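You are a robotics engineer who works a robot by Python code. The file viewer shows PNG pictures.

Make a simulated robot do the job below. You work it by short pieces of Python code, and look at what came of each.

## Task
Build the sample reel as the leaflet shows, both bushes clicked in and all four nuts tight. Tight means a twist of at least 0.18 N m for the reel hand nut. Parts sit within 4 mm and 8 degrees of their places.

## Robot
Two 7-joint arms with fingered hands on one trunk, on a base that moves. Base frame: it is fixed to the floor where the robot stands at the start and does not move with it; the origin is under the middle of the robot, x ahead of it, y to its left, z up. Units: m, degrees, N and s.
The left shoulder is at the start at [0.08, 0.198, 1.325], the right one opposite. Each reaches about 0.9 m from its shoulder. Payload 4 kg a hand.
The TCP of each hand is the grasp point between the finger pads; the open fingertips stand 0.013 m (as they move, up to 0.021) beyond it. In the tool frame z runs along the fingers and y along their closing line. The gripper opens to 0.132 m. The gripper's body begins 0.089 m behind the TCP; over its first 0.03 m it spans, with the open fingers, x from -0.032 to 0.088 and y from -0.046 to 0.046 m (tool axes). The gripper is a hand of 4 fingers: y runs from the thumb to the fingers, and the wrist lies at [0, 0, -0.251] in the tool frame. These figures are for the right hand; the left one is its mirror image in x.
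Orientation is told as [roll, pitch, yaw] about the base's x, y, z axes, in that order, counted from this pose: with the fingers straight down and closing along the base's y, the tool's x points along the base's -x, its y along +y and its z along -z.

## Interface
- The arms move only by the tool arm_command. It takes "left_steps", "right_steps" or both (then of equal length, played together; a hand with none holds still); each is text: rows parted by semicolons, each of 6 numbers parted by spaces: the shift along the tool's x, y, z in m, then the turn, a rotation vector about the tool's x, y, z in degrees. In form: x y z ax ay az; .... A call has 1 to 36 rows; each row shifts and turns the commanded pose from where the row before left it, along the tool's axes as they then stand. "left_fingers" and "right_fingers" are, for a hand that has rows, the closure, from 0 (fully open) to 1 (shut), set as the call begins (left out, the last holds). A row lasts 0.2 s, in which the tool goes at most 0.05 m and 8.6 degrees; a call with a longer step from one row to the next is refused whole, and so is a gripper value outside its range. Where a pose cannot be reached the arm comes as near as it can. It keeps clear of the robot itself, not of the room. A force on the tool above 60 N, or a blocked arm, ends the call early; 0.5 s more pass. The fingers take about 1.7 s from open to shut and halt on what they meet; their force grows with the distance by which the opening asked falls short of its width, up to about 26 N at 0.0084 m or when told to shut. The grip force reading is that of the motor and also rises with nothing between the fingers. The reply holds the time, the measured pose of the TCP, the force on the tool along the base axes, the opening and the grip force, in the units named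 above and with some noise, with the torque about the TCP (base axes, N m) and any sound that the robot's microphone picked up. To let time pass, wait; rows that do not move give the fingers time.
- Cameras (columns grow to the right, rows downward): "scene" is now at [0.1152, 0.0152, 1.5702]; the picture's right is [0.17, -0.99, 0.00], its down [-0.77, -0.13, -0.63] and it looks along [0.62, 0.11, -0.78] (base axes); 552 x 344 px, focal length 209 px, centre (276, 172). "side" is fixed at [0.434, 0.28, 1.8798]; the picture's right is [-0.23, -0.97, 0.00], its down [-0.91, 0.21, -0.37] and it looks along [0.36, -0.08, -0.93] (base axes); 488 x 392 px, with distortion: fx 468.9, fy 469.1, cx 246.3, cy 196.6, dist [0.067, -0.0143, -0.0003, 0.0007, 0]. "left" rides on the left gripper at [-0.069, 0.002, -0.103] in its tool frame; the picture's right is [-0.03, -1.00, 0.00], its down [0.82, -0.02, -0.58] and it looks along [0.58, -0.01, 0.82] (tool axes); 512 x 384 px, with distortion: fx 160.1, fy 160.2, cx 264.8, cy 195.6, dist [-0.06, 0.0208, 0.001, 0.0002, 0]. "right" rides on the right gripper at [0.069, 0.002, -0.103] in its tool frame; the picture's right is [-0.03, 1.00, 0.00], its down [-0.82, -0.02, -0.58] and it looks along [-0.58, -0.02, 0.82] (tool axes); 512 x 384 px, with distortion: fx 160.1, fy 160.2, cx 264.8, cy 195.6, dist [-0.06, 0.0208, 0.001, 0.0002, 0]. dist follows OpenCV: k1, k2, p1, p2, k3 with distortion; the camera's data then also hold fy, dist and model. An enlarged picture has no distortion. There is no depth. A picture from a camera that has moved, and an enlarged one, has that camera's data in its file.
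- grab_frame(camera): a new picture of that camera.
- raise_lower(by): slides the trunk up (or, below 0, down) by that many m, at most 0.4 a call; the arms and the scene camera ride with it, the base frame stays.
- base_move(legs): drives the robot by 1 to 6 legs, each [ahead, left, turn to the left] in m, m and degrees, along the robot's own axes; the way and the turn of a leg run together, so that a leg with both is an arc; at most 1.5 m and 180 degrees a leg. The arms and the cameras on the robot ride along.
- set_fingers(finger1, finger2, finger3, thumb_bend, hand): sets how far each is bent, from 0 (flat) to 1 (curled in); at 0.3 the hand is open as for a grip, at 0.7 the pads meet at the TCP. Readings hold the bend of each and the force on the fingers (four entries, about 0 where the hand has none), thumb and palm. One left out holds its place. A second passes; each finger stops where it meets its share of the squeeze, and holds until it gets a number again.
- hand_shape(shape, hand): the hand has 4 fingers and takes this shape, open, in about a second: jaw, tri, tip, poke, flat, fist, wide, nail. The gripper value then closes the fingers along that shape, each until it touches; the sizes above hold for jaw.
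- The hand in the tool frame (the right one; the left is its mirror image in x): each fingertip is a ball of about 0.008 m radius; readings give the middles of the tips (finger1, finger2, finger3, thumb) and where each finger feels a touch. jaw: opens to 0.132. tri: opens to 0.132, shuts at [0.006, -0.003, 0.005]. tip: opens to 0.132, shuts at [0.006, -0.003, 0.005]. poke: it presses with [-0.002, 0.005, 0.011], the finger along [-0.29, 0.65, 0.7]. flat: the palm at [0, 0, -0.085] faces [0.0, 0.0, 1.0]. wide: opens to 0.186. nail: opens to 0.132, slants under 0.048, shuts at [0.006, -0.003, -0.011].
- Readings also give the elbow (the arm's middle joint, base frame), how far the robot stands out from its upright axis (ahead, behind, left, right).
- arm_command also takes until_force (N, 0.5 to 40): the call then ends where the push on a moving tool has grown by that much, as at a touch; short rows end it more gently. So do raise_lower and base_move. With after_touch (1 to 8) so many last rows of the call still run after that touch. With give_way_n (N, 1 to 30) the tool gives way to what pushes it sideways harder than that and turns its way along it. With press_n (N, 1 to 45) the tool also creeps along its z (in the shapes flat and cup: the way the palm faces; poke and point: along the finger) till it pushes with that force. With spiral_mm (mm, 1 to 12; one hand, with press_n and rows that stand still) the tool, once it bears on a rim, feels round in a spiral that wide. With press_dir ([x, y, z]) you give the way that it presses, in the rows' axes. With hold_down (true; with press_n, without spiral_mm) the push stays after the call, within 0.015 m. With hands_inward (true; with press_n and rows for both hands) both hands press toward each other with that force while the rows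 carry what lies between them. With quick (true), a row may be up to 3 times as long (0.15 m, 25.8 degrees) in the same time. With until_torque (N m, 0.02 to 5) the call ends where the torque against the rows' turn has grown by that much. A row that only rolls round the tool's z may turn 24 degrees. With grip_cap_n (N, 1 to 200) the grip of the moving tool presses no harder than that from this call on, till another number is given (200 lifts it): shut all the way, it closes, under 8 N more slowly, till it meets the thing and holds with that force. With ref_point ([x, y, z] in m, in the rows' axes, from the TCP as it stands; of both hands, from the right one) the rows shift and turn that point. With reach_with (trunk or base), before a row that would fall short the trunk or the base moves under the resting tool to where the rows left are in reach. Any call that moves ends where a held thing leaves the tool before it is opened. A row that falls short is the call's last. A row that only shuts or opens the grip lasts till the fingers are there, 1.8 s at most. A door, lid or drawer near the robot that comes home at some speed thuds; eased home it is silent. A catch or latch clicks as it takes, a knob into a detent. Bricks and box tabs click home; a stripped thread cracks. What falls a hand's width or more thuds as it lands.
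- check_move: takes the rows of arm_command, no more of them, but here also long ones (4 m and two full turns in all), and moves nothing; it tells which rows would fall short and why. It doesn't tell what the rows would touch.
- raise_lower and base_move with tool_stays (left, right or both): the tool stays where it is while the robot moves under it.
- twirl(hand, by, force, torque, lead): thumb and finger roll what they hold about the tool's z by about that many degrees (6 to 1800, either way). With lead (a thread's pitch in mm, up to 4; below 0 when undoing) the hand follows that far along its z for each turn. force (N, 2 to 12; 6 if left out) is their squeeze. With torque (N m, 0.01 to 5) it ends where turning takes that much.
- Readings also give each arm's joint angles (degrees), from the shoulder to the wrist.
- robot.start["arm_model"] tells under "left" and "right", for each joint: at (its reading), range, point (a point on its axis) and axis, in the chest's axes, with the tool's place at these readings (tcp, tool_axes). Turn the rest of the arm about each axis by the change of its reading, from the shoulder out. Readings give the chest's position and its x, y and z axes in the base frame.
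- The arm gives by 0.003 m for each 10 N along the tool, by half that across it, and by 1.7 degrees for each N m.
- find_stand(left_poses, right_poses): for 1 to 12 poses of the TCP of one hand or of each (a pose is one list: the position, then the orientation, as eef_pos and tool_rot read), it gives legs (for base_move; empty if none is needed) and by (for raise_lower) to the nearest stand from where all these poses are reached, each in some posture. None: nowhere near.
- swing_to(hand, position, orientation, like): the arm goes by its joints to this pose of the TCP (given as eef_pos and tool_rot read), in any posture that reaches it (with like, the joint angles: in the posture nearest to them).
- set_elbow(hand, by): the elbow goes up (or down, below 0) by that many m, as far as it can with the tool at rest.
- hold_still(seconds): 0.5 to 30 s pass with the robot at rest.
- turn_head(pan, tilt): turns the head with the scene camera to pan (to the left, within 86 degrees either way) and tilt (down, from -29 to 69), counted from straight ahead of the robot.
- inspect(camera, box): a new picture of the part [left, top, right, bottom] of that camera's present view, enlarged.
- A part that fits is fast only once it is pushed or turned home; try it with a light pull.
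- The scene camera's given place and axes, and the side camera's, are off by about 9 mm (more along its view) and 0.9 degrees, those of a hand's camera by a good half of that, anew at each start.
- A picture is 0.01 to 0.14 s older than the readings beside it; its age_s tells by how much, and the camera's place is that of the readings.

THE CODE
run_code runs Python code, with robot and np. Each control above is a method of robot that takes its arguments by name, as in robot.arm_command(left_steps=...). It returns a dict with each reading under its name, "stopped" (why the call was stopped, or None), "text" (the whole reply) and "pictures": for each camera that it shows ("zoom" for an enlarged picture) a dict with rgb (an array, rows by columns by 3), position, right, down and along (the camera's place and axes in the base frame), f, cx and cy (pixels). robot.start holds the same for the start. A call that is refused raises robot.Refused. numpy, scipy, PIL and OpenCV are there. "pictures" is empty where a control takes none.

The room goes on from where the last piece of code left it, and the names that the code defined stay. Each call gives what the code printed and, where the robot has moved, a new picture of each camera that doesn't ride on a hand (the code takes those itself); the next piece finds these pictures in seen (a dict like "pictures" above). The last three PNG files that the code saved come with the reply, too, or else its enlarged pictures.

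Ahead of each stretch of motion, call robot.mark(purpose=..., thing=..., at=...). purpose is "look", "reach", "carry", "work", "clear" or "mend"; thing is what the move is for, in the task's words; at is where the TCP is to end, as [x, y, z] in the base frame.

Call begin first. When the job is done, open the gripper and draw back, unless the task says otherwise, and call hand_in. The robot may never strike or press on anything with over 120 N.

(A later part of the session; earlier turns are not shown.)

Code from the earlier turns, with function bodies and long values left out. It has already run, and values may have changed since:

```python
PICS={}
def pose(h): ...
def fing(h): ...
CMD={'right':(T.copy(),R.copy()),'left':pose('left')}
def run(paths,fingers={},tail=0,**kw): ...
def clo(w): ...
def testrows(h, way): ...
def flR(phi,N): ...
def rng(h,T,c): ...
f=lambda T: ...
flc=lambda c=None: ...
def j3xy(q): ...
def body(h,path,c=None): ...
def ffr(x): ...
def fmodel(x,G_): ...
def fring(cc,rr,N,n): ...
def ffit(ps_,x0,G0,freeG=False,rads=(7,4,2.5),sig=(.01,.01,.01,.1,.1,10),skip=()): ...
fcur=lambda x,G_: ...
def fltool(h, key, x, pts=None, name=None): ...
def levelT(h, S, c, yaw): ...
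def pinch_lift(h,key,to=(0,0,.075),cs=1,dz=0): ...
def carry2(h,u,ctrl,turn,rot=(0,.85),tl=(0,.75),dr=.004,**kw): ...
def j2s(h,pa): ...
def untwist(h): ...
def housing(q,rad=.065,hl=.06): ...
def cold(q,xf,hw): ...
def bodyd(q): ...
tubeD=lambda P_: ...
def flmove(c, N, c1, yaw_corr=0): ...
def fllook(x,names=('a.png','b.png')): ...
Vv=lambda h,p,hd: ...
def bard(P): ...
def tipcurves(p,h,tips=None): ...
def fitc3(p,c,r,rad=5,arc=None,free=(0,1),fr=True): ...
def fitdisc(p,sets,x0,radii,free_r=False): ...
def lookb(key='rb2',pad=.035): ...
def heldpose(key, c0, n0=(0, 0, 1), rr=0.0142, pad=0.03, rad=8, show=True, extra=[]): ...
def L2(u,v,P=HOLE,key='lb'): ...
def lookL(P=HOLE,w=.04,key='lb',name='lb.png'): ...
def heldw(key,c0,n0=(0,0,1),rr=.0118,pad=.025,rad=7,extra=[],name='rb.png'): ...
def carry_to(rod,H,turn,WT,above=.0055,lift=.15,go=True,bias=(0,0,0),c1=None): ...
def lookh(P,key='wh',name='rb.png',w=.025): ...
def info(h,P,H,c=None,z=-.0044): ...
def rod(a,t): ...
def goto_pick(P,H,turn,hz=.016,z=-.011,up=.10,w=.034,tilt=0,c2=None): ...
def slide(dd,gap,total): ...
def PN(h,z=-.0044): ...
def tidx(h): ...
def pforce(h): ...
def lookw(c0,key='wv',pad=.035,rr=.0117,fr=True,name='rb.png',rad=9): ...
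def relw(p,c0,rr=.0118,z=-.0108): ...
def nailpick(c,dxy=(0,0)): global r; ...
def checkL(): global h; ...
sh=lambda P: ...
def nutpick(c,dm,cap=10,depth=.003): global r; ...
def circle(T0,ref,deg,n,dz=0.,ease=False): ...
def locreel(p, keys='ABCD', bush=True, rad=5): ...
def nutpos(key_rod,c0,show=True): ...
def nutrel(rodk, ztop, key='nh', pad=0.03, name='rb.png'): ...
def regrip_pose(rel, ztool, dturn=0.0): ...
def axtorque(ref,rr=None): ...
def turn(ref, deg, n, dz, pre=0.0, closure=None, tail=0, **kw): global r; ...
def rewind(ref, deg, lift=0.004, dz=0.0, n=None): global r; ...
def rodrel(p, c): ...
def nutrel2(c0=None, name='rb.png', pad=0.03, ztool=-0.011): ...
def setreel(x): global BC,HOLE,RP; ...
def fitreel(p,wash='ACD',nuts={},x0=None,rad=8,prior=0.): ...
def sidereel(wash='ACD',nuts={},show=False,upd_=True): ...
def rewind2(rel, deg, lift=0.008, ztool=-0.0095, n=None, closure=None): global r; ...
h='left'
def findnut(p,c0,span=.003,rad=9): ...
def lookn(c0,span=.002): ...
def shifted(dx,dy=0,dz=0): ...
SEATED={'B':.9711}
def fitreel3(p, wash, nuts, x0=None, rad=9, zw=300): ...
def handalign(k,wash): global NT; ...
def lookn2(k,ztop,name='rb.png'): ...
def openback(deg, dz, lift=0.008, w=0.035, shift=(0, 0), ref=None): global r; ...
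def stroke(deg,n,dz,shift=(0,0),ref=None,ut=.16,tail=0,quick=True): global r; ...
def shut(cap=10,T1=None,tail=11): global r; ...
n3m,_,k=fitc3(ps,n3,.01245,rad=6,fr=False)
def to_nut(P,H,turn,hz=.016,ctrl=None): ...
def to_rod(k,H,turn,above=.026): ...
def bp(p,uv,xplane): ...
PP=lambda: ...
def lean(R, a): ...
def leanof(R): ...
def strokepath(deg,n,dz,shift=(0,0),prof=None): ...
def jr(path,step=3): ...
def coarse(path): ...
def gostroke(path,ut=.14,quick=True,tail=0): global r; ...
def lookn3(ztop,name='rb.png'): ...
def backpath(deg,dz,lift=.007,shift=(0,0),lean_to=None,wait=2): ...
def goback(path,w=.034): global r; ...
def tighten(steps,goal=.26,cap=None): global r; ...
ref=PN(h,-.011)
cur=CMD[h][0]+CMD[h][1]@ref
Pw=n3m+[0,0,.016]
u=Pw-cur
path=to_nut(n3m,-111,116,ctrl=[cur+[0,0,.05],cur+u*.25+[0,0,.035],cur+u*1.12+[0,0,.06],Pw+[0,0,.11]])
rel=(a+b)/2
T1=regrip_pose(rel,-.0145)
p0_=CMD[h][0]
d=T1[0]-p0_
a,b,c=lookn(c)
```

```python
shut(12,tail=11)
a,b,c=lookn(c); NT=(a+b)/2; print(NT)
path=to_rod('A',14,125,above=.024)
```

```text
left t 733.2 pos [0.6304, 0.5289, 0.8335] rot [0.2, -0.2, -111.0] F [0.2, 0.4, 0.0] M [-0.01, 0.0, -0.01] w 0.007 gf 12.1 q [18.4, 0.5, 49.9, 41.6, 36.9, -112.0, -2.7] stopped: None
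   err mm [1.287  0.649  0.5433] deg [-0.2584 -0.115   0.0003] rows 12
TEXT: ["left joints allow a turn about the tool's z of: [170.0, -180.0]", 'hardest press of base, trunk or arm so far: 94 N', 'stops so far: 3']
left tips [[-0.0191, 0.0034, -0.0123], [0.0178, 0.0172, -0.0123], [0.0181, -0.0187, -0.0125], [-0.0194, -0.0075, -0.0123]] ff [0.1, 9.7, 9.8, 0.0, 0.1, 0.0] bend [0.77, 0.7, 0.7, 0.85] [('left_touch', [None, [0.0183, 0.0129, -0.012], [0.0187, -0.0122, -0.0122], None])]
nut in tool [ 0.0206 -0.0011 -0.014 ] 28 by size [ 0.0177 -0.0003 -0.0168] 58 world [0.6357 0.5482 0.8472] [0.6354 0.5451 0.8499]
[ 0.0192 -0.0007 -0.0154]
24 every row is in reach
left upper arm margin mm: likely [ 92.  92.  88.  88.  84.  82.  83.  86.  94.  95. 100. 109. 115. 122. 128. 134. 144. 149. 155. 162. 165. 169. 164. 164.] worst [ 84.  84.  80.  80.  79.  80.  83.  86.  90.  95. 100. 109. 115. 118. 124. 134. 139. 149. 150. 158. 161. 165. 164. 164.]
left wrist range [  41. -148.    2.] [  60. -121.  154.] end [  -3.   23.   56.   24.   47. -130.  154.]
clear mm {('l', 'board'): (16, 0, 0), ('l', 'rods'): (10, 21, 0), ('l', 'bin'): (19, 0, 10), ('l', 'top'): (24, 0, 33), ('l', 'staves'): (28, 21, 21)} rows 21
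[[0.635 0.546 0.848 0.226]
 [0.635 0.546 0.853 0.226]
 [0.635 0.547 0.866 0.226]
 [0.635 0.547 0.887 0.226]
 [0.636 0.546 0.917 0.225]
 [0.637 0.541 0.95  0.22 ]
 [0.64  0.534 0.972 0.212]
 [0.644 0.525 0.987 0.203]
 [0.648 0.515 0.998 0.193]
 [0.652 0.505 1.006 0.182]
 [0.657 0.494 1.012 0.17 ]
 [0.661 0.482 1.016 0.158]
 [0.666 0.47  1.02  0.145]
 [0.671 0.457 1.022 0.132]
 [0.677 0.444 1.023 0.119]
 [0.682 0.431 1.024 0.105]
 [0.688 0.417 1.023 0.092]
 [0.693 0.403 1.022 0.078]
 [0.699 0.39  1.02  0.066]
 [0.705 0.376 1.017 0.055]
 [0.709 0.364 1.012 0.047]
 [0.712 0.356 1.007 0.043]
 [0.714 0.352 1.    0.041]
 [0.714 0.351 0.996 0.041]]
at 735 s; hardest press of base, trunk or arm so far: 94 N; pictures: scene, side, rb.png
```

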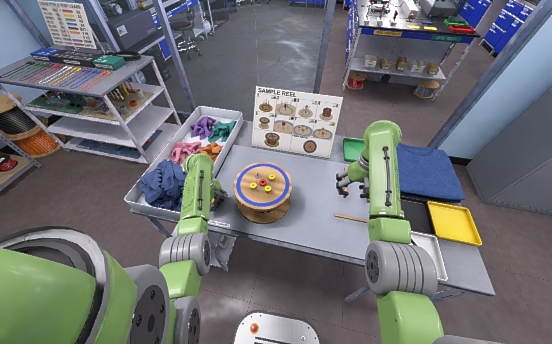

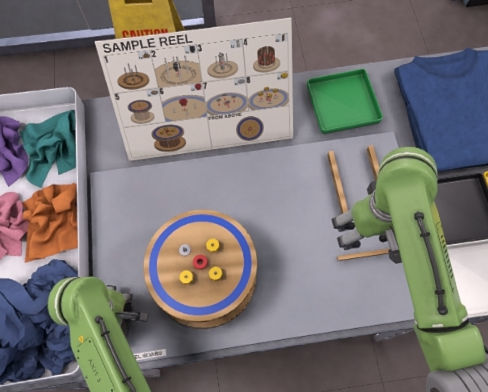

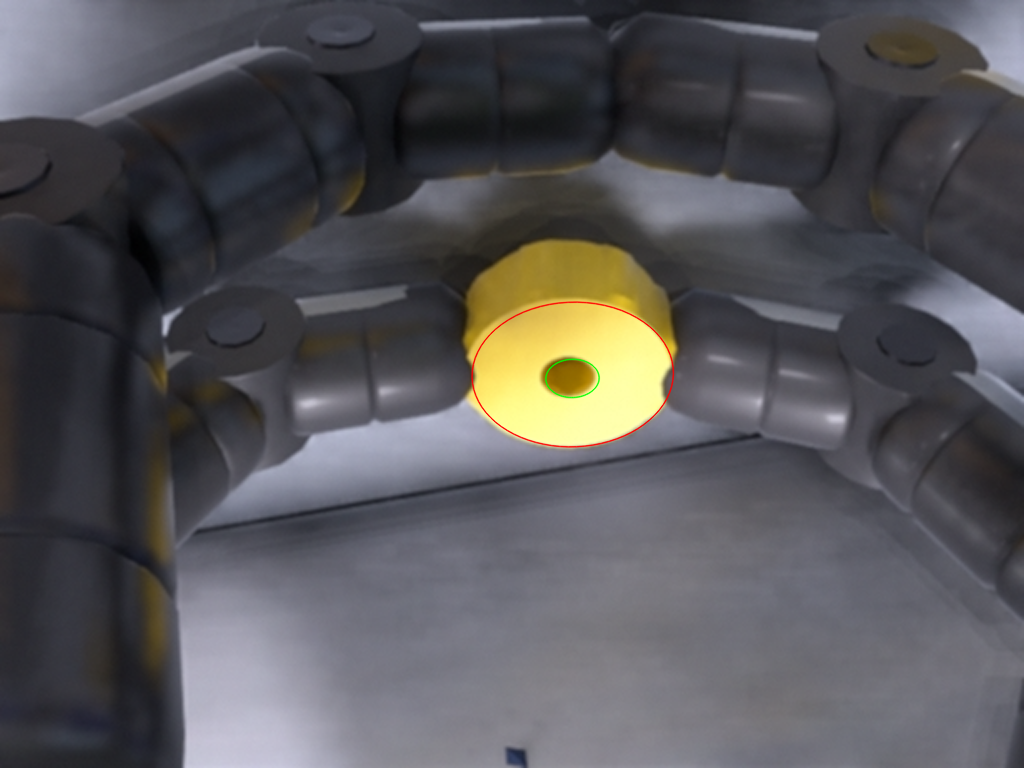

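```python
NT=np.array([.0182,-.0002,-.0163])
path=to_rod('A',22,133,above=.024)
robot.mark(purpose='carry',thing='reel hand nut',at=list(path[-1][0]))
if testrows(h,path).startswith('every row'):
    r=run({h:path}); fing(h)
    e,x=handalign('A','A')
```

```text
25 every row is in reach
left upper arm margin mm: likely [ 92.  92.  88.  88.  84.  84.  85.  89.  94.  95. 100. 109. 110. 115. 123. 128. 134. 144. 149. 155. 162. 161. 169. 164. 164.] worst [ 84.  84.  80.  80.  79.  80.  83.  86.  90.  95. 100. 105. 110. 115. 123. 128. 134. 140. 145. 155. 158. 161. 161. 160. 160.]
left wrist range [  41. -148.    2.] [  60. -121.  157.] end [  -3.   23.   67.    8.   41. -121.  156.]
clear mm {('l', 'board'): (16, 0, 0), ('l', 'rods'): (9, 22, 0), ('l', 'bin'): (19, 0, 10), ('l', 'top'): (24, 22, 0), ('l', 'staves'): (28, 22, 21)} rows 22
[[0.635 0.545 0.849 0.225]
 [0.635 0.545 0.854 0.225]
 [0.635 0.545 0.866 0.225]
 [0.635 0.546 0.888 0.225]
 [0.636 0.545 0.918 0.224]
 [0.638 0.54  0.95  0.219]
 [0.64  0.533 0.972 0.212]
 [0.644 0.525 0.986 0.203]
 [0.647 0.516 0.997 0.194]
 [0.651 0.507 1.005 0.184]
 [0.655 0.497 1.011 0.173]
 [0.66  0.486 1.015 0.162]
 [0.664 0.474 1.019 0.15 ]
 [0.669 0.463 1.021 0.138]
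 [0.674 0.451 1.023 0.125]
 [0.679 0.438 1.024 0.113]
 [0.684 0.426 1.024 0.1  ]
 [0.689 0.413 1.023 0.087]
 [0.695 0.4   1.022 0.075]
 [0.7   0.387 1.02  0.064]
 [0.705 0.374 1.016 0.053]
 [0.71  0.363 1.012 0.046]
 [0.712 0.356 1.007 0.043]
 [0.714 0.352 1.    0.041]
 [0.714 0.351 0.996 0.041]]
left t 742.6 pos [0.7316, 0.3594, 0.9798] rot [-0.1, -0.1, 21.8] F [0.4, -0.1, 1.0] M [0.0, 0.03, -0.03] w 0.007 gf 12.4 q [-2.5, 23.0, 69.9, 1.5, 38.2, -115.3, 152.8] stopped: None
   err mm [0.3816 0.9372 0.1   ] deg [-0.0555 -0.1301 -0.2001] rows 24
TEXT: ["left joints allow a turn about the tool's z of: [350.0, -20.0]", 'hardest press of base, trunk or arm so far: 94 N', 'stops so far: 3']
left tips [[-0.0191, 0.0034, -0.0123], [0.0178, 0.0172, -0.0123], [0.0181, -0.0187, -0.0125], [-0.0194, -0.0075, -0.0123]] ff [0.0, 9.7, 9.7, 0.0, 0.0, 0.0] bend [0.77, 0.7, 0.7, 0.85] [('left_touch', [None, [0.0192, 0.0128, -0.0122], [0.0181, -0.013, -0.0125], None])]
reel shift [ 0.36 -0.8   0.19] 144 | nut in tool [ 0.018  -0.0003 -0.0165] 44 | nut-rod (fit) [ 0.39  1.86 24.4 ] (NT) [ 0.17  1.88 24.24]
at 743 s; hardest press of base, trunk or arm so far: 94 N; pictures: scene, side, rb.png
```

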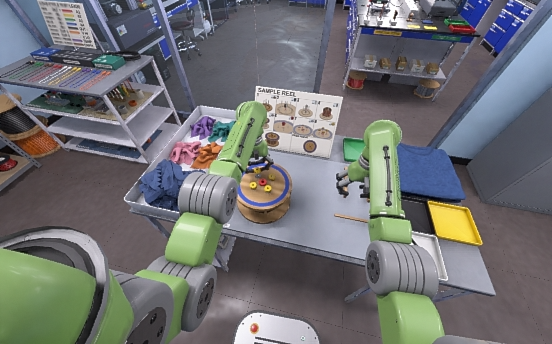

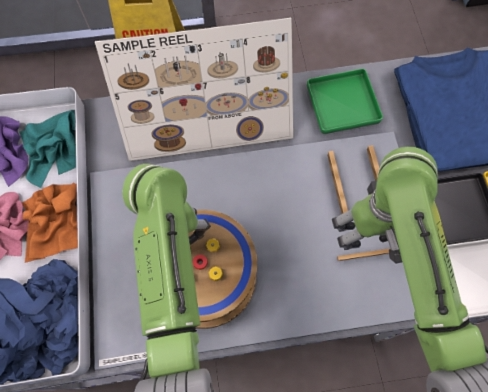

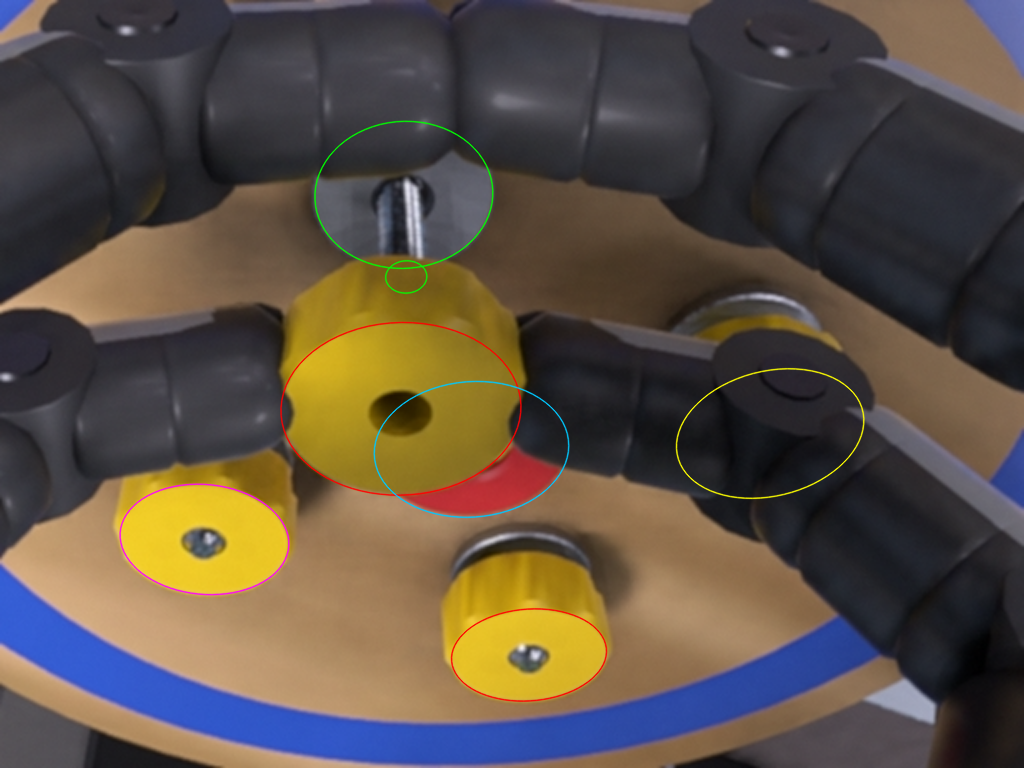

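```python
p0_,R_=CMD[h]; d=np.array([-.0003,-.0017,-.0055])
robot.mark(purpose='carry',thing='reel hand nut',at=list(p0_+d))
r=run({h:[CMD[h]]+[(p0_+d*[1,1,t],R_) for t in (.5,1)]})
e,x=handalign('A','A')
```

```text
left t 743.4 pos [0.7318, 0.3567, 0.9736] rot [-0.2, -0.2, 21.8] F [-0.4, -0.3, 0.0] M [-0.02, 0.0, 0.04] w 0.007 gf 11.7 q [-2.7, 22.4, 68.2, 4.8, 39.1, -116.8, 153.8] stopped: None
   err mm [ 0.8816 -0.0628 -0.6   ] deg [-0.111  -0.2602 -0.2003] rows 2
TEXT: ["left joints allow a turn about the tool's z of: [350.0, -20.0]", 'hardest press of base, trunk or arm so far: 94 N', 'stops so far: 3']
reel shift [ 0.2  -0.93 -0.77] 156 | nut in tool [ 0.0179 -0.0003 -0.0166] 46 | nut-rod (fit) [ 0.45 -0.38 19.13] (NT) [ 0.11 -0.39 18.79]
at 744 s; hardest press of base, trunk or arm so far: 94 N; pictures: scene, side, rb.png
```

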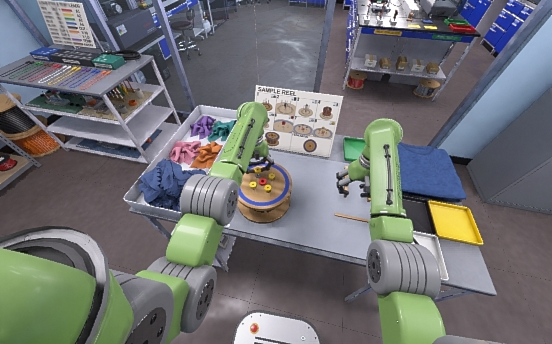

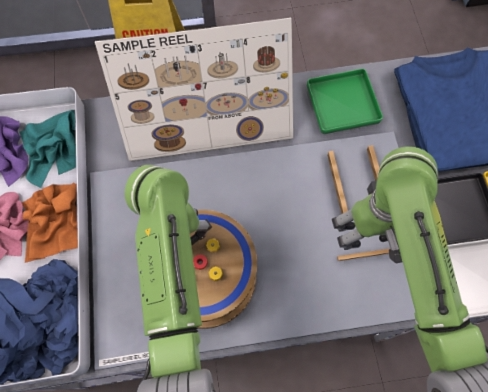

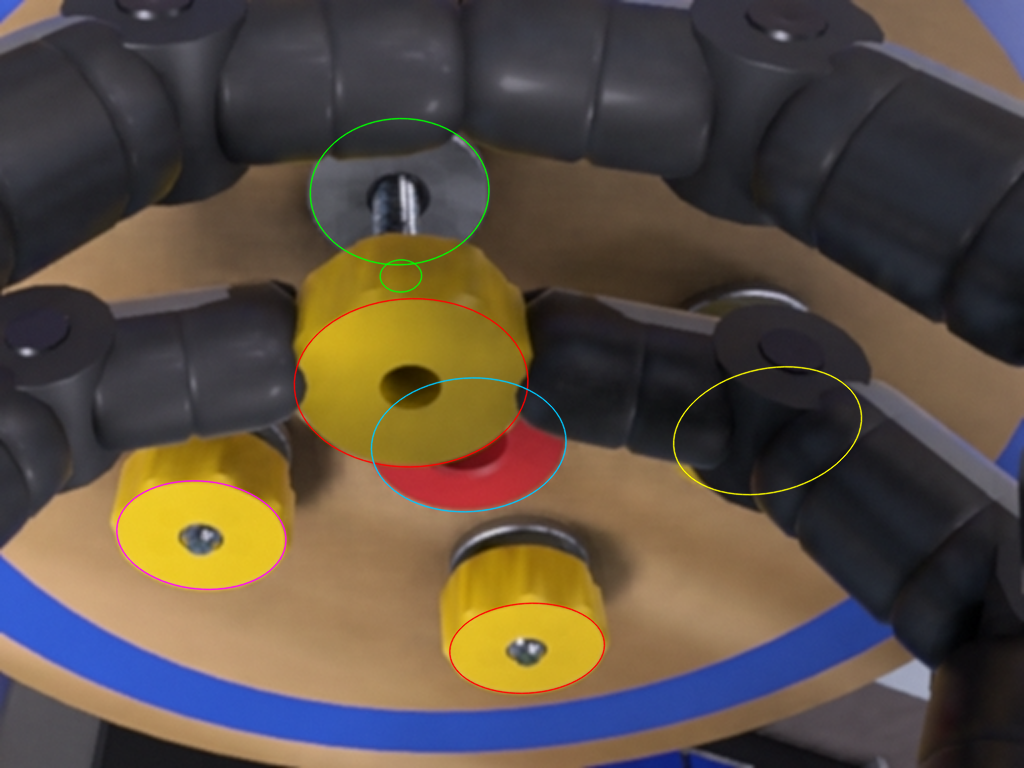

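```python
p0_,R_=CMD[h]; z0=pose(h)[0][2]
robot.mark(purpose='carry',thing='reel hand nut',at=list(pose(h)[0]+[0,0,-.0167]))
zs=np.cumsum([.0005,.0015,.002,.002,.003,.003,.002,.002,.0015,.001])
r=run({h:[CMD[h]]+[(p0_+[-.0005,.0007,-z],R_) for z in zs]},until_force=3); fing(h)
print('went down',z0-pose(h)[0][2])
e,x=handalign('A','')
```

```text
left t 745.9 pos [0.7317, 0.3567, 0.9592] rot [-0.2, -0.1, 21.8] F [1.8, 0.5, 0.1] M [0.0, 0.06, -0.03] w 0.007 gf 11.9 q [-2.7, 21.8, 66.6, 5.5, 37.8, -114.5, 152.5] stopped: stopped in row 9 (left hand): the force on the tool changed by as much as was asked; the commanded pose now lies on the row's line, as far along as the tool got
   err mm [ 1.2816 -0.7628  3.5   ] deg [-0.1483 -0.1674 -0.2002] rows 10
TEXT: ["left joints allow a turn about the tool's z of: [340.0, -20.0]", 'hardest press of base, trunk or arm so far: 94 N', 'stops so far: 3', "stopped in row 9 (left hand): the force on the tool changed by as much as was asked; the commanded pose now lies on the row's line, as far along as the tool got"]
left tips [[-0.0191, 0.0034, -0.0123], [0.0178, 0.0172, -0.0123], [0.0181, -0.0187, -0.0125], [-0.0194, -0.0075, -0.0123]] ff [0.0, 9.9, 9.7, 0.0, 0.1, 0.0] bend [0.77, 0.7, 0.7, 0.85] [('left_touch', [None, [0.0188, 0.013, -0.0122], [0.0183, -0.0114, -0.0116], None])]
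went down 0.014399999999999968
reel shift [ 0.94 -1.27  0.21] 129 | nut in tool [ 0.0178 -0.0005 -0.0162] 44 | nut-rod (fit) [0.14 0.15 2.91] (NT) [-0.33  0.26  3.01]
at 746 s; hardest press of base, trunk or arm so far: 94 N; pictures: scene, side, rb.png
```

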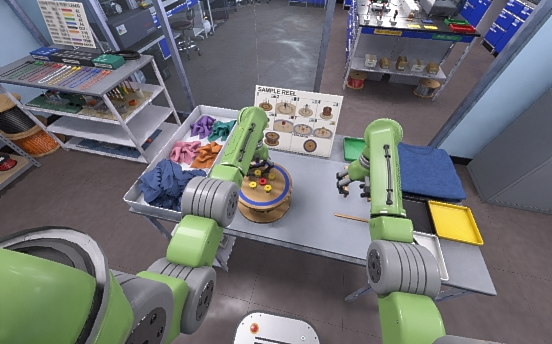

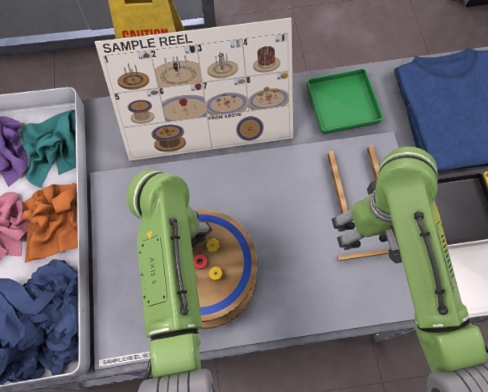

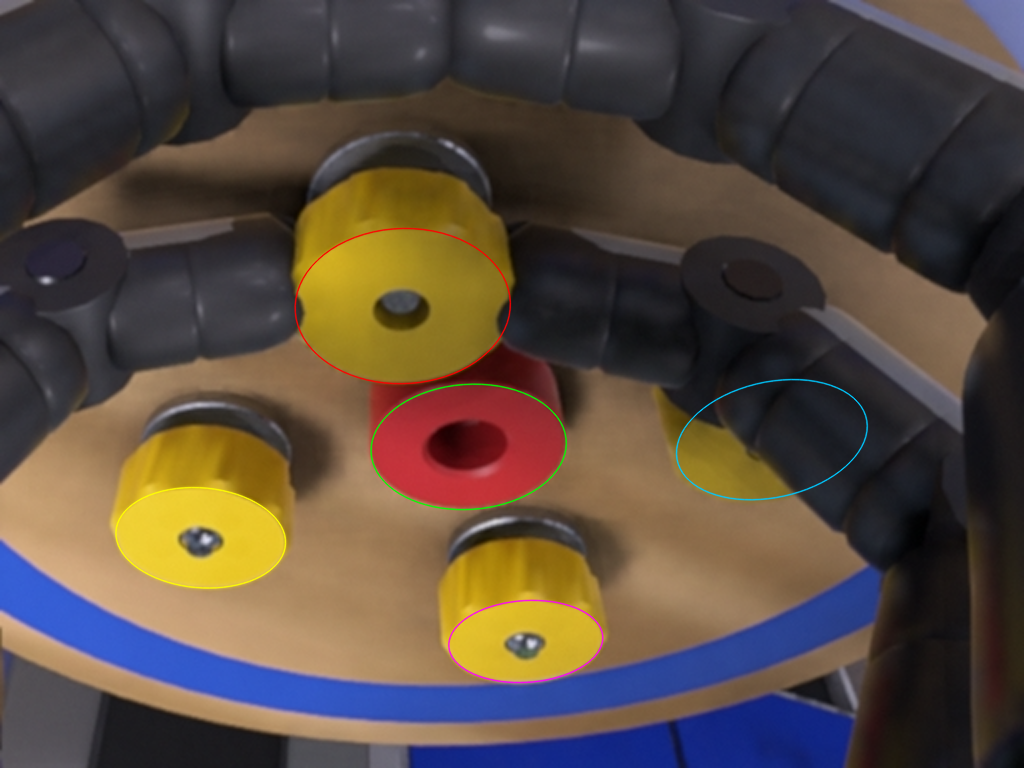

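```python
T0=CMD[h]; P0=T0[0]+T0[1]@PP(); path=[T0]*3
for t_ in (.4,.8,1):
    R_=lean(T0[1],8*t_); path.append((P0+[0,0,.003*min(1,t_*1.5)]-R_@PP(),R_))
print(testrows(h,path))
robot.mark(purpose='work',thing='reel hand nut',at=list(path[-1][0]))
r=run({h:path},{h:clo(.033)}); T=pose(h); print('pinch',T[0]+T[1]@PP(),leanof(T[1])); fing(h)
d=lookn3(.9743)
path=strokepath(320,30,.0006,shift=(.0003,.0003)); print(testrows(h,path)); jr(path,5)
```

```text
every row is in reach
left t 750.4 pos [0.7325, 0.3564, 0.9651] rot [-0.3, -7.9, 21.8] F [-0.2, 0.7, 0.5] M [0.02, 0.02, -0.02] w 0.0329 gf 0.1 q [-4.2, 10.4, 74.1, 14.2, 33.0, -111.4, 152.1] stopped: None
   err mm [-0.4512 -0.8102  0.2855] deg [-0.1644  0.1496 -0.0418] rows 5
TEXT: ["left joints allow a turn about the tool's z of: [340.0, -20.0]", 'hardest press of base, trunk or arm so far: 94 N', 'stops so far: 3']
pinch [0.7145 0.3493 0.9735] 7.9
left tips [[-0.0175, 0.0233, -0.0111], [0.0181, 0.0234, -0.0105], [0.0175, -0.0248, -0.0109], [-0.0185, -0.0232, -0.0112]] ff [0.0, 0.0, 0.0, 0.0, 0.0, 0.0] bend [0.65, 0.65, 0.65, 0.5] [('left_touch', [None, [0.0188, 0.013, -0.0122], [0.0183, -0.0114, -0.0116], None])]
nut in tool [ 0.0169  0.0002 -0.0117] 43 by size [ 0.016   0.0003 -0.0127] 52 world [0.7155 0.3507 0.9743] [0.7162 0.3511 0.9754]
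nut top - pinch mm [1.17 0.71 1.41]
every row is in reach
  lean 8.1 j6[-145,-108] j7[151,172] body[129]
  lean 8.1 j6[-145,-108] j7[99,124] body[131]
  lean 8.1 j6[-156,-115] j7[47,80] body[144]
  lean 8.1 j6[-176,-125] j7[-1,44] body[156]
  lean 8.1 j6[-169,-129] j7[-53,-21] body[159]
  lean 8.1 j6[-168,-121] j7[-111,-78] body[149]
  lean 8.1 j6[-154,-111] j7[-167,-141] body[137]
  lean 8.1 j6[-154,-111] j7[-167,-141] body[137]
at 750 s; hardest press of base, trunk or arm so far: 94 N; pictures: scene, side, rb.png
```

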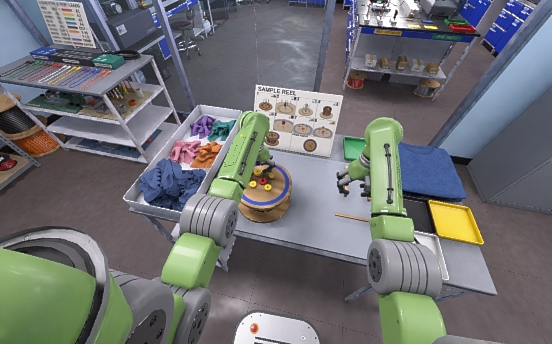

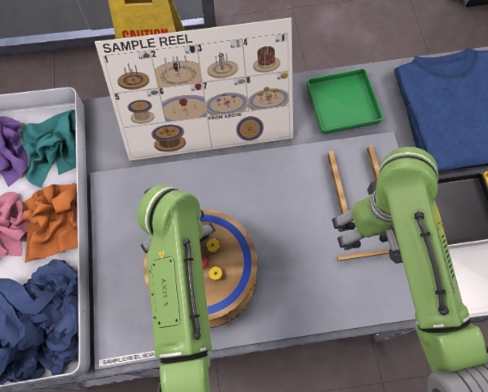

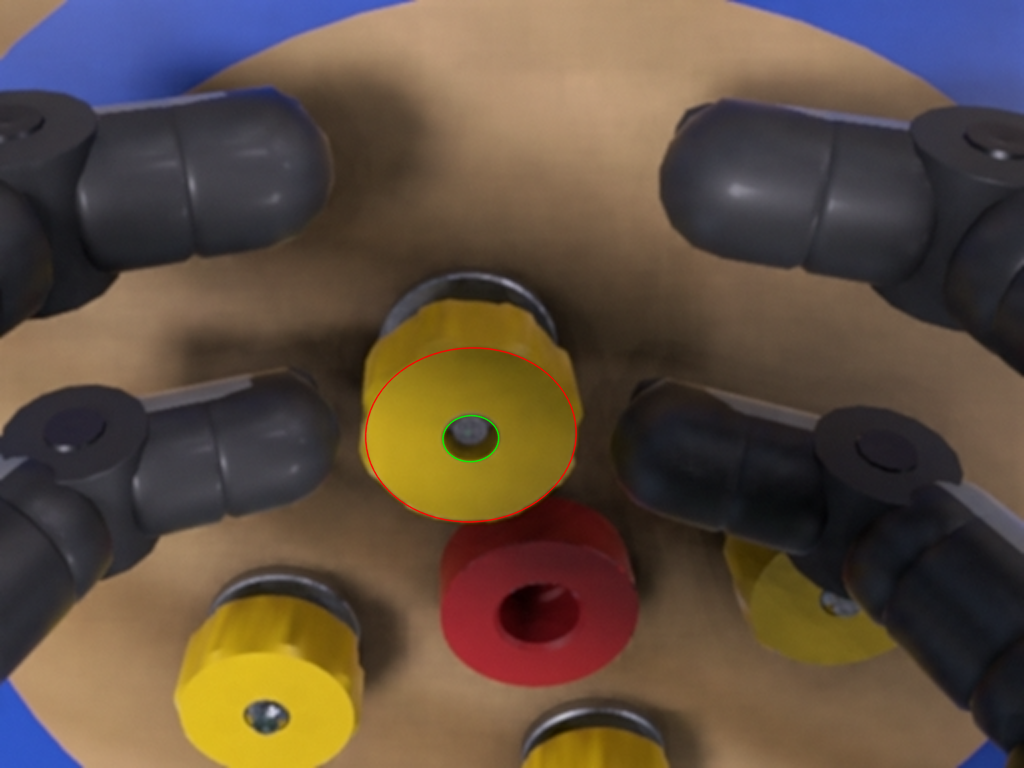

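```python
p0_,R_=CMD[h]
shut(12,(p0_+[d[0]*.7,d[1],0],R_),tail=9)
d=lookn3(.9745,name='rb0.png')
path=strokepath(320,30,.0005,shift=(.0003,.0003)); path=[(T_[0]-[0,0,.0008*min(1,i/2)],T_[1]) for i,T_ in enumerate(path)]; t=testrows(h,path); print(t)
if min(pforce(h))>3 and t.startswith('every'):
    gostroke(path); d=lookn3(.9734)
```

```text
left t 753.1 pos [0.7322, 0.3597, 0.964] rot [-0.3, -7.9, 21.8] F [0.5, 0.6, -1.2] M [0.01, -0.04, 0.0] w 0.0073 gf 11.4 q [-4.0, 10.8, 73.7, 14.1, 33.0, -111.2, 151.9] stopped: None
   err mm [-1.5678  1.7802 -0.8145] deg [-0.1644  0.1496 -0.0418] rows 10
TEXT: ["left joints allow a turn about the tool's z of: [340.0, -20.0]", 'hardest press of base, trunk or arm so far: 94 N', 'stops so far: 3']
left tips [[-0.0181, 0.0025, -0.0118], [0.0188, 0.0176, -0.0107], [0.0183, -0.0183, -0.011], [-0.0193, -0.0081, -0.012]] ff [0.0, 9.8, 9.9, 0.0, 0.0, 0.1] bend [0.77, 0.7, 0.7, 0.85] [('left_touch', [None, [0.019, 0.0128, -0.0111], [0.0181, -0.0121, -0.0102], None])]
nut in tool [ 0.0185 -0.0005 -0.0132] 45 by size [ 0.018  -0.0004 -0.0137] 50 world [0.7142 0.3514 0.9745] [0.7145 0.3516 0.975 ]
nut top - pinch mm [-0.38 -0.62  2.39]
every row is in reach
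left t 761.5 pos [0.7257, 0.3692, 0.9635] rot [-0.2, -8.5, 61.8] F [-0.3, -2.0, -0.6] M [0.06, 0.0, 0.04] w 0.0069 gf 11.9 q [-5.0, 23.8, 28.7, 61.6, 47.8, -142.6, -150.2] stopped: None
   err mm [ 0.4489  1.0892 -0.0145] deg [ 0.3536 -0.1872 -0.0278] rows 30
TEXT: ["left joints allow a turn about the tool's z of: [20.0, -330.0]", 'hardest press of base, trunk or arm so far: 94 N', 'stops so far: 3']
   turned 320.0 pinch at [0.7165 0.3521 0.9717] lean 8.5 axis torque 0.027
left tips [[-0.0181, 0.0025, -0.0118], [0.0188, 0.0176, -0.0107], [0.0176, -0.0166, -0.011], [-0.0193, -0.0081, -0.012]] ff [0.0, 10.0, 10.4, 0.1, 0.1, 0.1] bend [0.77, 0.7, 0.7, 0.86] [('left_touch', [None, [0.0186, 0.0125, -0.0106], [0.0184, -0.0124, -0.0112], None])]
nut in tool [ 0.019  -0.0002 -0.0128] 41 by size [ 0.018  -0.0001 -0.0139] 57 world [0.7159 0.3507 0.9734] [0.7162 0.3514 0.9747]
nut top - pinch mm [-0.32 -0.81  2.24]
at 762 s; hardest press of base, trunk or arm so far: 94 N; pictures: scene, side, rb.png
```

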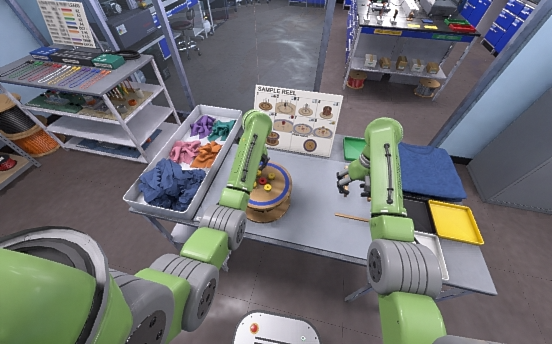

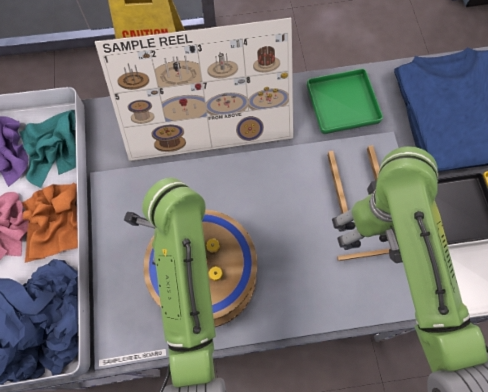

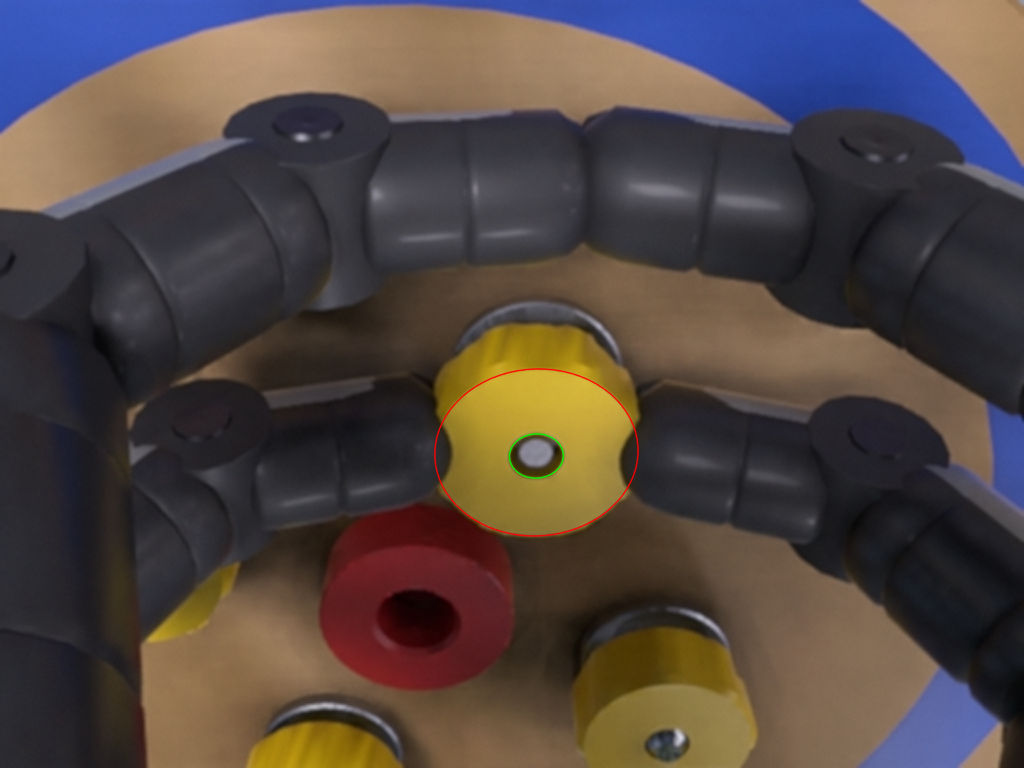

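```python
def cycle(ztop,dzb,shb,shf,dz=.0006,deg=320,n=30,cap=12):
    global d,path
    path=backpath(320,dzb,shift=shb); t=testrows(h,path); print(t)
    if not t.startswith('every'): return
    goback(path,w=.034); d=lookn3(ztop,name='rb0.png')
    if np.linalg.norm(d[:2])<.003 and abs(d[2])<.0028:
        p0_,R_=CMD[h]
        shut(cap,(p0_+[d[0]*.4,d[1]*.4,0],R_),tail=9)
        path=strokepath(deg,n,dz,shift=shf); t=testrows(h,path); print(t)
        if min(pforce(h))>3 and t.startswith('every'):
            gostroke(path); d=lookn3(ztop-.0009)
cycle(.9734,.0008,(-.0005,-.0007),(.0002,.0002))
```

```text
every row is in reach
left t 768.3 pos [0.7343, 0.3604, 0.9647] rot [-0.3, -8.2, 22.1] F [-0.6, -1.1, 0.1] M [-0.03, -0.02, 0.01] w 0.0345 gf 0.0 q [-4.0, 12.5, 80.6, 1.2, 29.6, -104.7, 149.3] stopped: None
   err mm [0.7322 2.8802 0.3855] deg [-0.0525 -0.1291  0.258 ] rows 17
TEXT: ["left joints allow a turn about the tool's z of: [340.0, -20.0]", 'hardest press of base, trunk or arm so far: 94 N', 'stops so far: 3']
   pinch at [0.7163 0.3532 0.973 ] lean 8.2
nut in tool [ 0.0197 -0.0008 -0.0121] 38 by size [ 0.0189 -0.0006 -0.013 ] 50 world [0.7146 0.3508 0.9734] [0.7152 0.3512 0.9744]
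nut top - pinch mm [-1.16 -1.22  1.33]
left t 775.3 pos [0.7331, 0.3595, 0.9638] rot [-0.3, -8.3, 21.9] F [0.5, 0.3, -1.7] M [0.01, 0.0, -0.04] w 0.0071 gf 11.9 q [-4.0, 12.1, 80.9, 1.3, 29.5, -104.7, 149.1] stopped: None
   err mm [-0.0053  2.4698 -0.5145] deg [-0.0155 -0.2218  0.0579] rows 10
TEXT: ["left joints allow a turn about the tool's z of: [340.0, -20.0]", 'hardest press of base, trunk or arm so far: 94 N', 'stops so far: 3']
left tips [[-0.0179, 0.004, -0.0108], [0.019, 0.0184, -0.0108], [0.0177, -0.0191, -0.0123], [-0.0183, -0.0081, -0.0106]] ff [0.0, 9.3, 9.1, 0.0, 0.0, 0.0] bend [0.77, 0.7, 0.7, 0.61] [('left_touch', [None, [0.0209, 0.0117, -0.0101], [0.0182, -0.0124, -0.0103], None])]
every row is in reach
left t 781.8 pos [0.724, 0.3703, 0.9626] rot [-0.2, -8.4, 62.0] F [-0.6, 1.8, -0.7] M [0.03, 0.0, -0.04] w 0.007 gf 12.0 q [-5.1, 19.8, 39.1, 52.9, 44.6, -138.2, -152.7] stopped: None
   err mm [-0.4886  3.1788 -1.1145] deg [ 0.2657 -0.1395  0.1722] rows 30
TEXT: ["left joints allow a turn about the tool's z of: [20.0, -340.0]", 'hardest press of base, trunk or arm so far: 94 N', 'stops so far: 3']
   turned 319.9 pinch at [0.7149 0.3532 0.9709] lean 8.4 axis torque -0.013
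left tips [[-0.0179, 0.004, -0.0108], [0.019, 0.0184, -0.0108], [0.018, -0.0177, -0.012], [-0.0183, -0.0081, -0.0106]] ff [0.1, 10.1, 8.8, 0.0, 0.0, 0.1] bend [0.77, 0.7, 0.7, 0.61] [('left_touch', [None, [0.0191, 0.0124, -0.0107], [0.0187, -0.0121, -0.011], None])]
nut in tool [ 0.0192 -0.0004 -0.0123] 35 by size [ 0.0182 -0.0004 -0.0135] 55 world [0.715  0.3507 0.9725] [0.7153 0.3515 0.9738]
nut top - pinch mm [-0.11 -1.05  1.81]
at 782 s; hardest press of base, trunk or arm so far: 94 N; pictures: scene, side, rb.png
```

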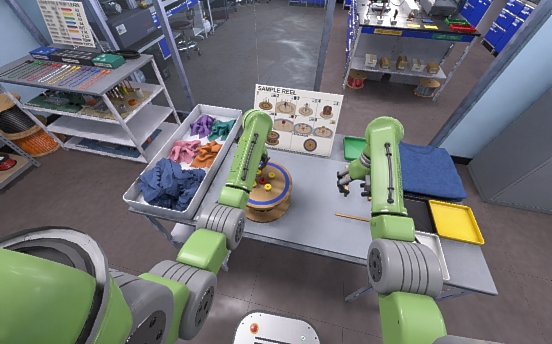

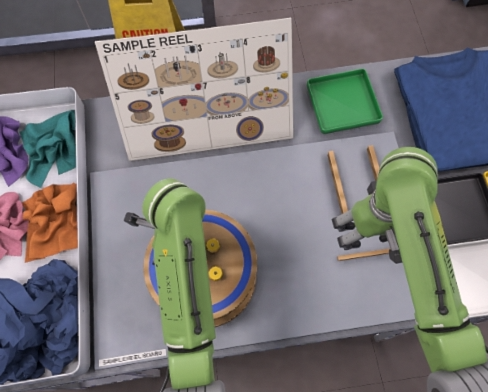

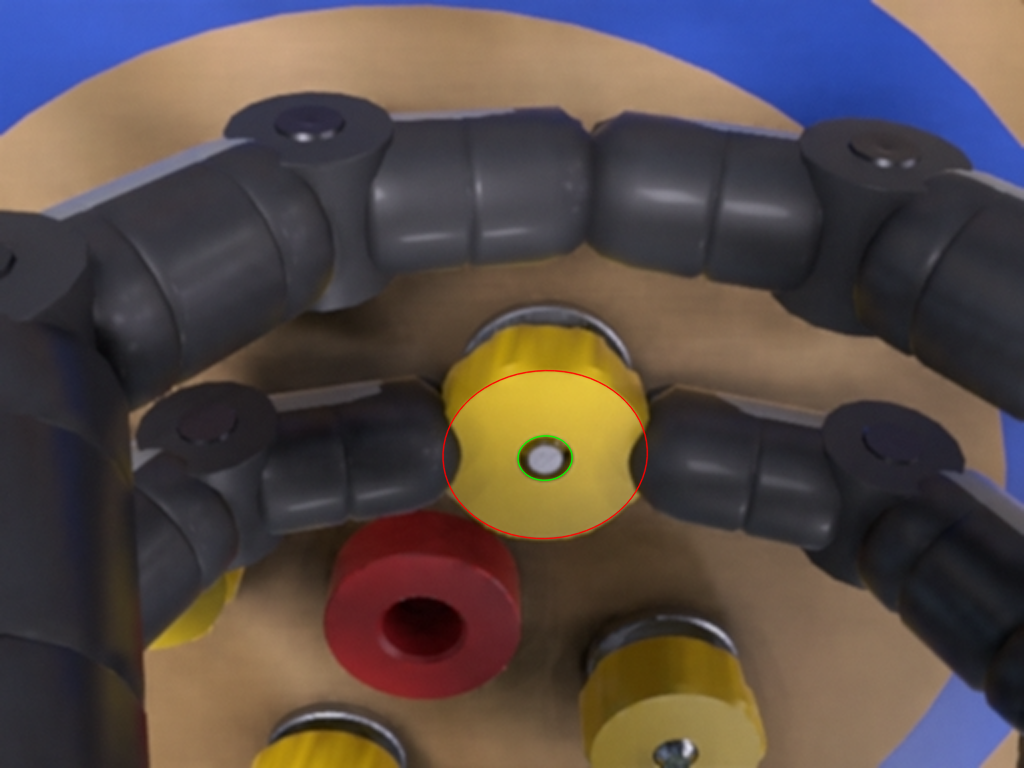

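```python
cycle(.9725,.0007,(-.0002,-.0004),(.0002,.0002),dz=.0005)
```

```text
every row is in reach
left t 788.6 pos [0.7343, 0.3602, 0.9652] rot [-0.2, -8.2, 22.2] F [-0.2, 0.1, -0.1] M [-0.02, 0.01, 0.01] w 0.0347 gf 0.1 q [-4.1, 12.5, 80.6, 1.2, 29.6, -105.0, 149.5] stopped: None
   err mm [1.1947 3.3698 0.7855] deg [ 0.0394 -0.092   0.3722] rows 17
TEXT: ["left joints allow a turn about the tool's z of: [340.0, -20.0]", 'hardest press of base, trunk or arm so far: 94 N', 'stops so far: 3']
   pinch at [0.7163 0.3529 0.9735] lean 8.2
nut in tool [ 0.0198 -0.0005 -0.0105] 48 by size [ 0.0192 -0.0004 -0.0111] 48 world [0.7142 0.3505 0.9725] [0.7146 0.3507 0.9731]
nut top - pinch mm [-1.17 -0.96 -0.42]
left t 795.6 pos [0.7332, 0.3599, 0.9636] rot [-0.1, -8.2, 21.8] F [-0.2, -0.4, -1.8] M [0.01, -0.04, -0.02] w 0.0064 gf 12.1 q [-4.1, 11.8, 80.3, 2.6, 29.8, -105.5, 149.4] stopped: None
   err mm [ 0.5609  3.4556 -0.8145] deg [ 0.1309 -0.0554 -0.0137] rows 10
TEXT: ["left joints allow a turn about the tool's z of: [340.0, -20.0]", 'hardest press of base, trunk or arm so far: 94 N', 'stops so far: 3']
left tips [[-0.018, 0.0037, -0.0114], [0.0173, 0.0178, -0.0114], [0.0174, -0.0172, -0.012], [-0.0182, -0.0066, -0.0108]] ff [0.1, 9.6, 9.7, 0.0, 0.0, 0.0] bend [0.76, 0.7, 0.7, 0.61] [('left_touch', [None, [0.0205, 0.012, -0.0102], [0.0171, -0.0132, -0.0102], None])]
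every row is in reach
left t 802.4 pos [0.7238, 0.3689, 0.9619] rot [-0.1, -8.2, 61.9] F [-0.6, 1.8, 1.2] M [-0.04, 0.01, -0.03] w 0.0064 gf 11.9 q [-5.1, 20.4, 38.1, 53.5, 45.2, -138.9, -152.4] stopped: None
   err mm [-0.2225  2.3646 -2.0145] deg [0.1358 0.0419 0.0863] rows 30
TEXT: ["left joints allow a turn about the tool's z of: [20.0, -340.0]", 'hardest press of base, trunk or arm so far: 94 N', 'stops so far: 3']
   turned 319.9 pinch at [0.7147 0.3518 0.9702] lean 8.2 axis torque -0.003
left tips [[-0.018, 0.0037, -0.0114], [0.0173, 0.0178, -0.0114], [0.0174, -0.0172, -0.012], [-0.0182, -0.0066, -0.0108]] ff [0.1, 11.2, 10.0, 0.0, 0.0, 0.0] bend [0.76, 0.7, 0.7, 0.85] [('left_touch', [None, [0.0197, 0.0121, -0.0105], [0.0181, -0.0113, -0.0105], None])]
nut in tool [ 0.0187 -0.0002 -0.0114] 49 by size [ 0.0181 -0.0002 -0.0122] 56 world [0.7149 0.3502 0.9716] [0.7151 0.3507 0.9724]
nut top - pinch mm [-0.05 -0.55  0.72]
at 803 s; hardest press of base, trunk or arm so far: 94 N; pictures: scene, side, rb.png
```

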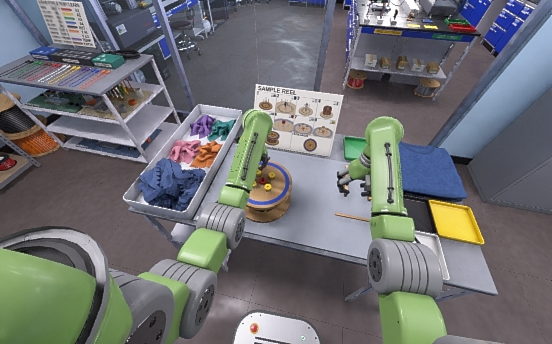

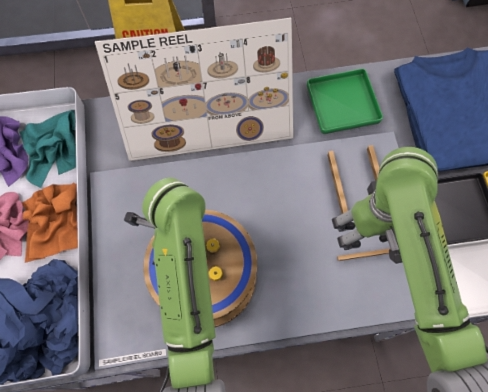

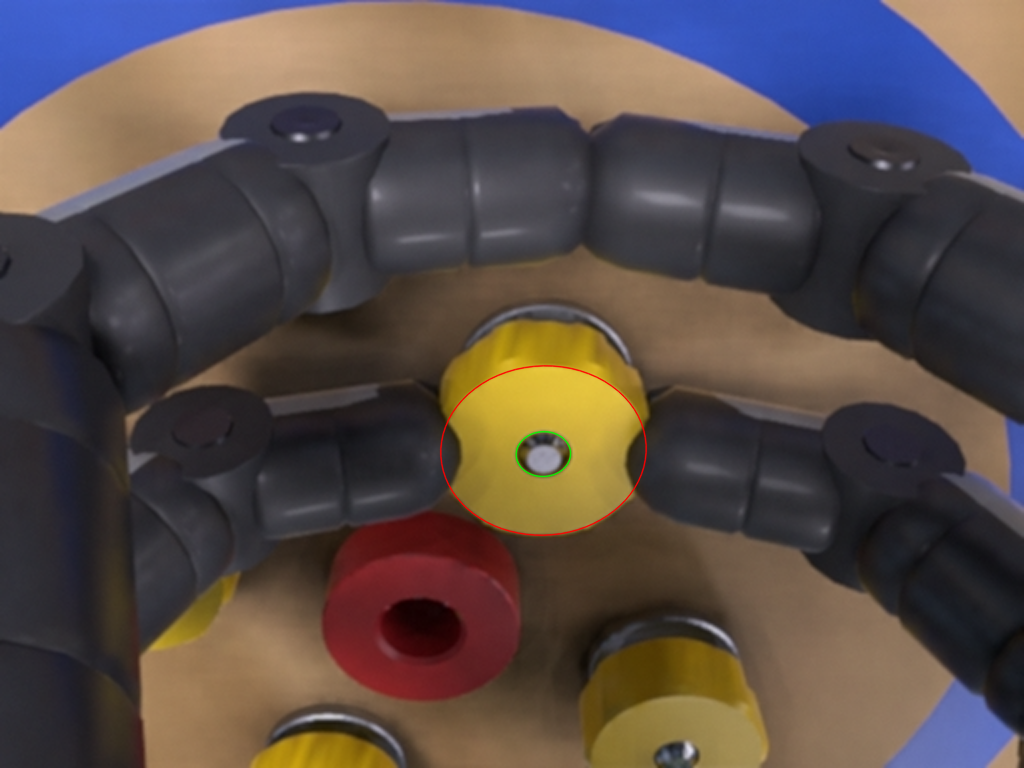

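```python
path=backpath(320,.0003,shift=(-.0004,-.0003),lean_to=10.3); t=testrows(h,path); print(t)
if t.startswith('every'):
    goback(path,w=.034); d=lookn3(.9716,name='rb0.png')
    if np.linalg.norm(d[:2])<.003 and abs(d[2])<.0028:
        p0_,R_=CMD[h]
        shut(14,(p0_+[d[0]*.3,d[1]*.3,0],R_),tail=9)
        path=strokepath(290,34,0.,shift=(.0003,.0003)); t=testrows(h,path); print(t)
        if min(pforce(h))>3 and t.startswith('every'):
            gostroke(path); d=lookn3(.9711)
```

```text
every row is in reach
left t 809.2 pos [0.7339, 0.3586, 0.9645] rot [-0.5, -10.4, 22.3] F [-0.3, 0.0, 0.2] M [-0.03, 0.0, 0.0] w 0.0343 gf 0.2 q [-4.5, 8.4, 80.0, 8.4, 29.1, -105.6, 150.2] stopped: None
   err mm [ 1.1773  2.1394 -0.4643] deg [-0.2329 -0.2024  0.4107] rows 17
TEXT: ["left joints allow a turn about the tool's z of: [340.0, -20.0]", 'hardest press of base, trunk or arm so far: 94 N', 'stops so far: 3']
   pinch at [0.7156 0.3512 0.9721] lean 10.4
nut in tool [ 0.02    0.0003 -0.011 ] 35 by size [ 0.0188  0.0003 -0.0124] 53 world [0.7135 0.3502 0.9716] [0.7143 0.3505 0.9732]
nut top - pinch mm [-1.5  -0.33  0.41]
left t 816.2 pos [0.7334, 0.3591, 0.9638] rot [-0.5, -10.5, 22.0] F [0.6, -0.2, -2.5] M [0.04, -0.04, -0.04] w 0.0071 gf 14.0 q [-4.6, 7.7, 80.5, 8.7, 29.0, -105.5, 149.9] stopped: None
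   err mm [ 1.1273  2.7384 -1.1643] deg [-0.1961 -0.2945  0.1104] rows 10
TEXT: ["left joints allow a turn about the tool's z of: [330.0, -20.0]", 'hardest press of base, trunk or arm so far: 94 N', 'stops so far: 3']
left tips [[-0.018, 0.0049, -0.0111], [0.0181, 0.0193, -0.0119], [0.0181, -0.018, -0.0115], [-0.018, -0.0079, -0.0106]] ff [0.0, 10.4, 11.1, 0.1, 0.0, 0.0] bend [0.77, 0.7, 0.7, 0.85] [('left_touch', [None, [0.0192, 0.0124, -0.0101], [0.0171, -0.0122, -0.0091], None])]
every row is in reach
left t 820.3 pos [0.7125, 0.3333, 0.9637] rot [-0.6, -10.6, -97.5] F [0.0, 1.3, -0.2] M [0.02, 0.18, -0.11] w 0.0065 gf 14.1 q [-0.6, 17.3, 67.3, 13.2, 53.4, -123.2, 37.6] stopped: stopped in row 16 (left hand): the torque grew by the amount asked; the commanded pose is now the measured one
   err mm [ -1.2018 -35.7469  -1.2643] deg [  0.6042   0.4188 170.5905] rows 34
TEXT: ["left joints allow a turn about the tool's z of: [240.0, -140.0]", 'hardest press of base, trunk or arm so far: 94 N', 'stops so far: 3', 'stopped in row 16 (left hand): the torque grew by the amount asked; the commanded pose is now the measured one']
   turned 119.5 pinch at [0.7152 0.3528 0.9712] lean 10.6 axis torque -0.113
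left tips [[-0.018, 0.0049, -0.0111], [0.0178, 0.018, -0.0129], [0.0183, -0.0179, -0.0109], [-0.018, -0.0079, -0.0106]] ff [0.0, 10.6, 21.7, 0.0, 0.0, 0.0] bend [0.77, 0.7, 0.7, 0.85] [('left_touch', [None, [0.0198, 0.0118, -0.0093], [0.0174, -0.013, -0.0096], None])]
nut in tool [ 0.0186 -0.0009 -0.0112] 42 by size [ 0.0178 -0.0008 -0.012 ] 56 world [0.7146 0.3533 0.9711] [0.7146 0.3527 0.9721]
nut top - pinch mm [-0.76  0.42  0.55]
at 820 s; hardest press of base, trunk or arm so far: 94 N; pictures: scene, side, rb.png
```

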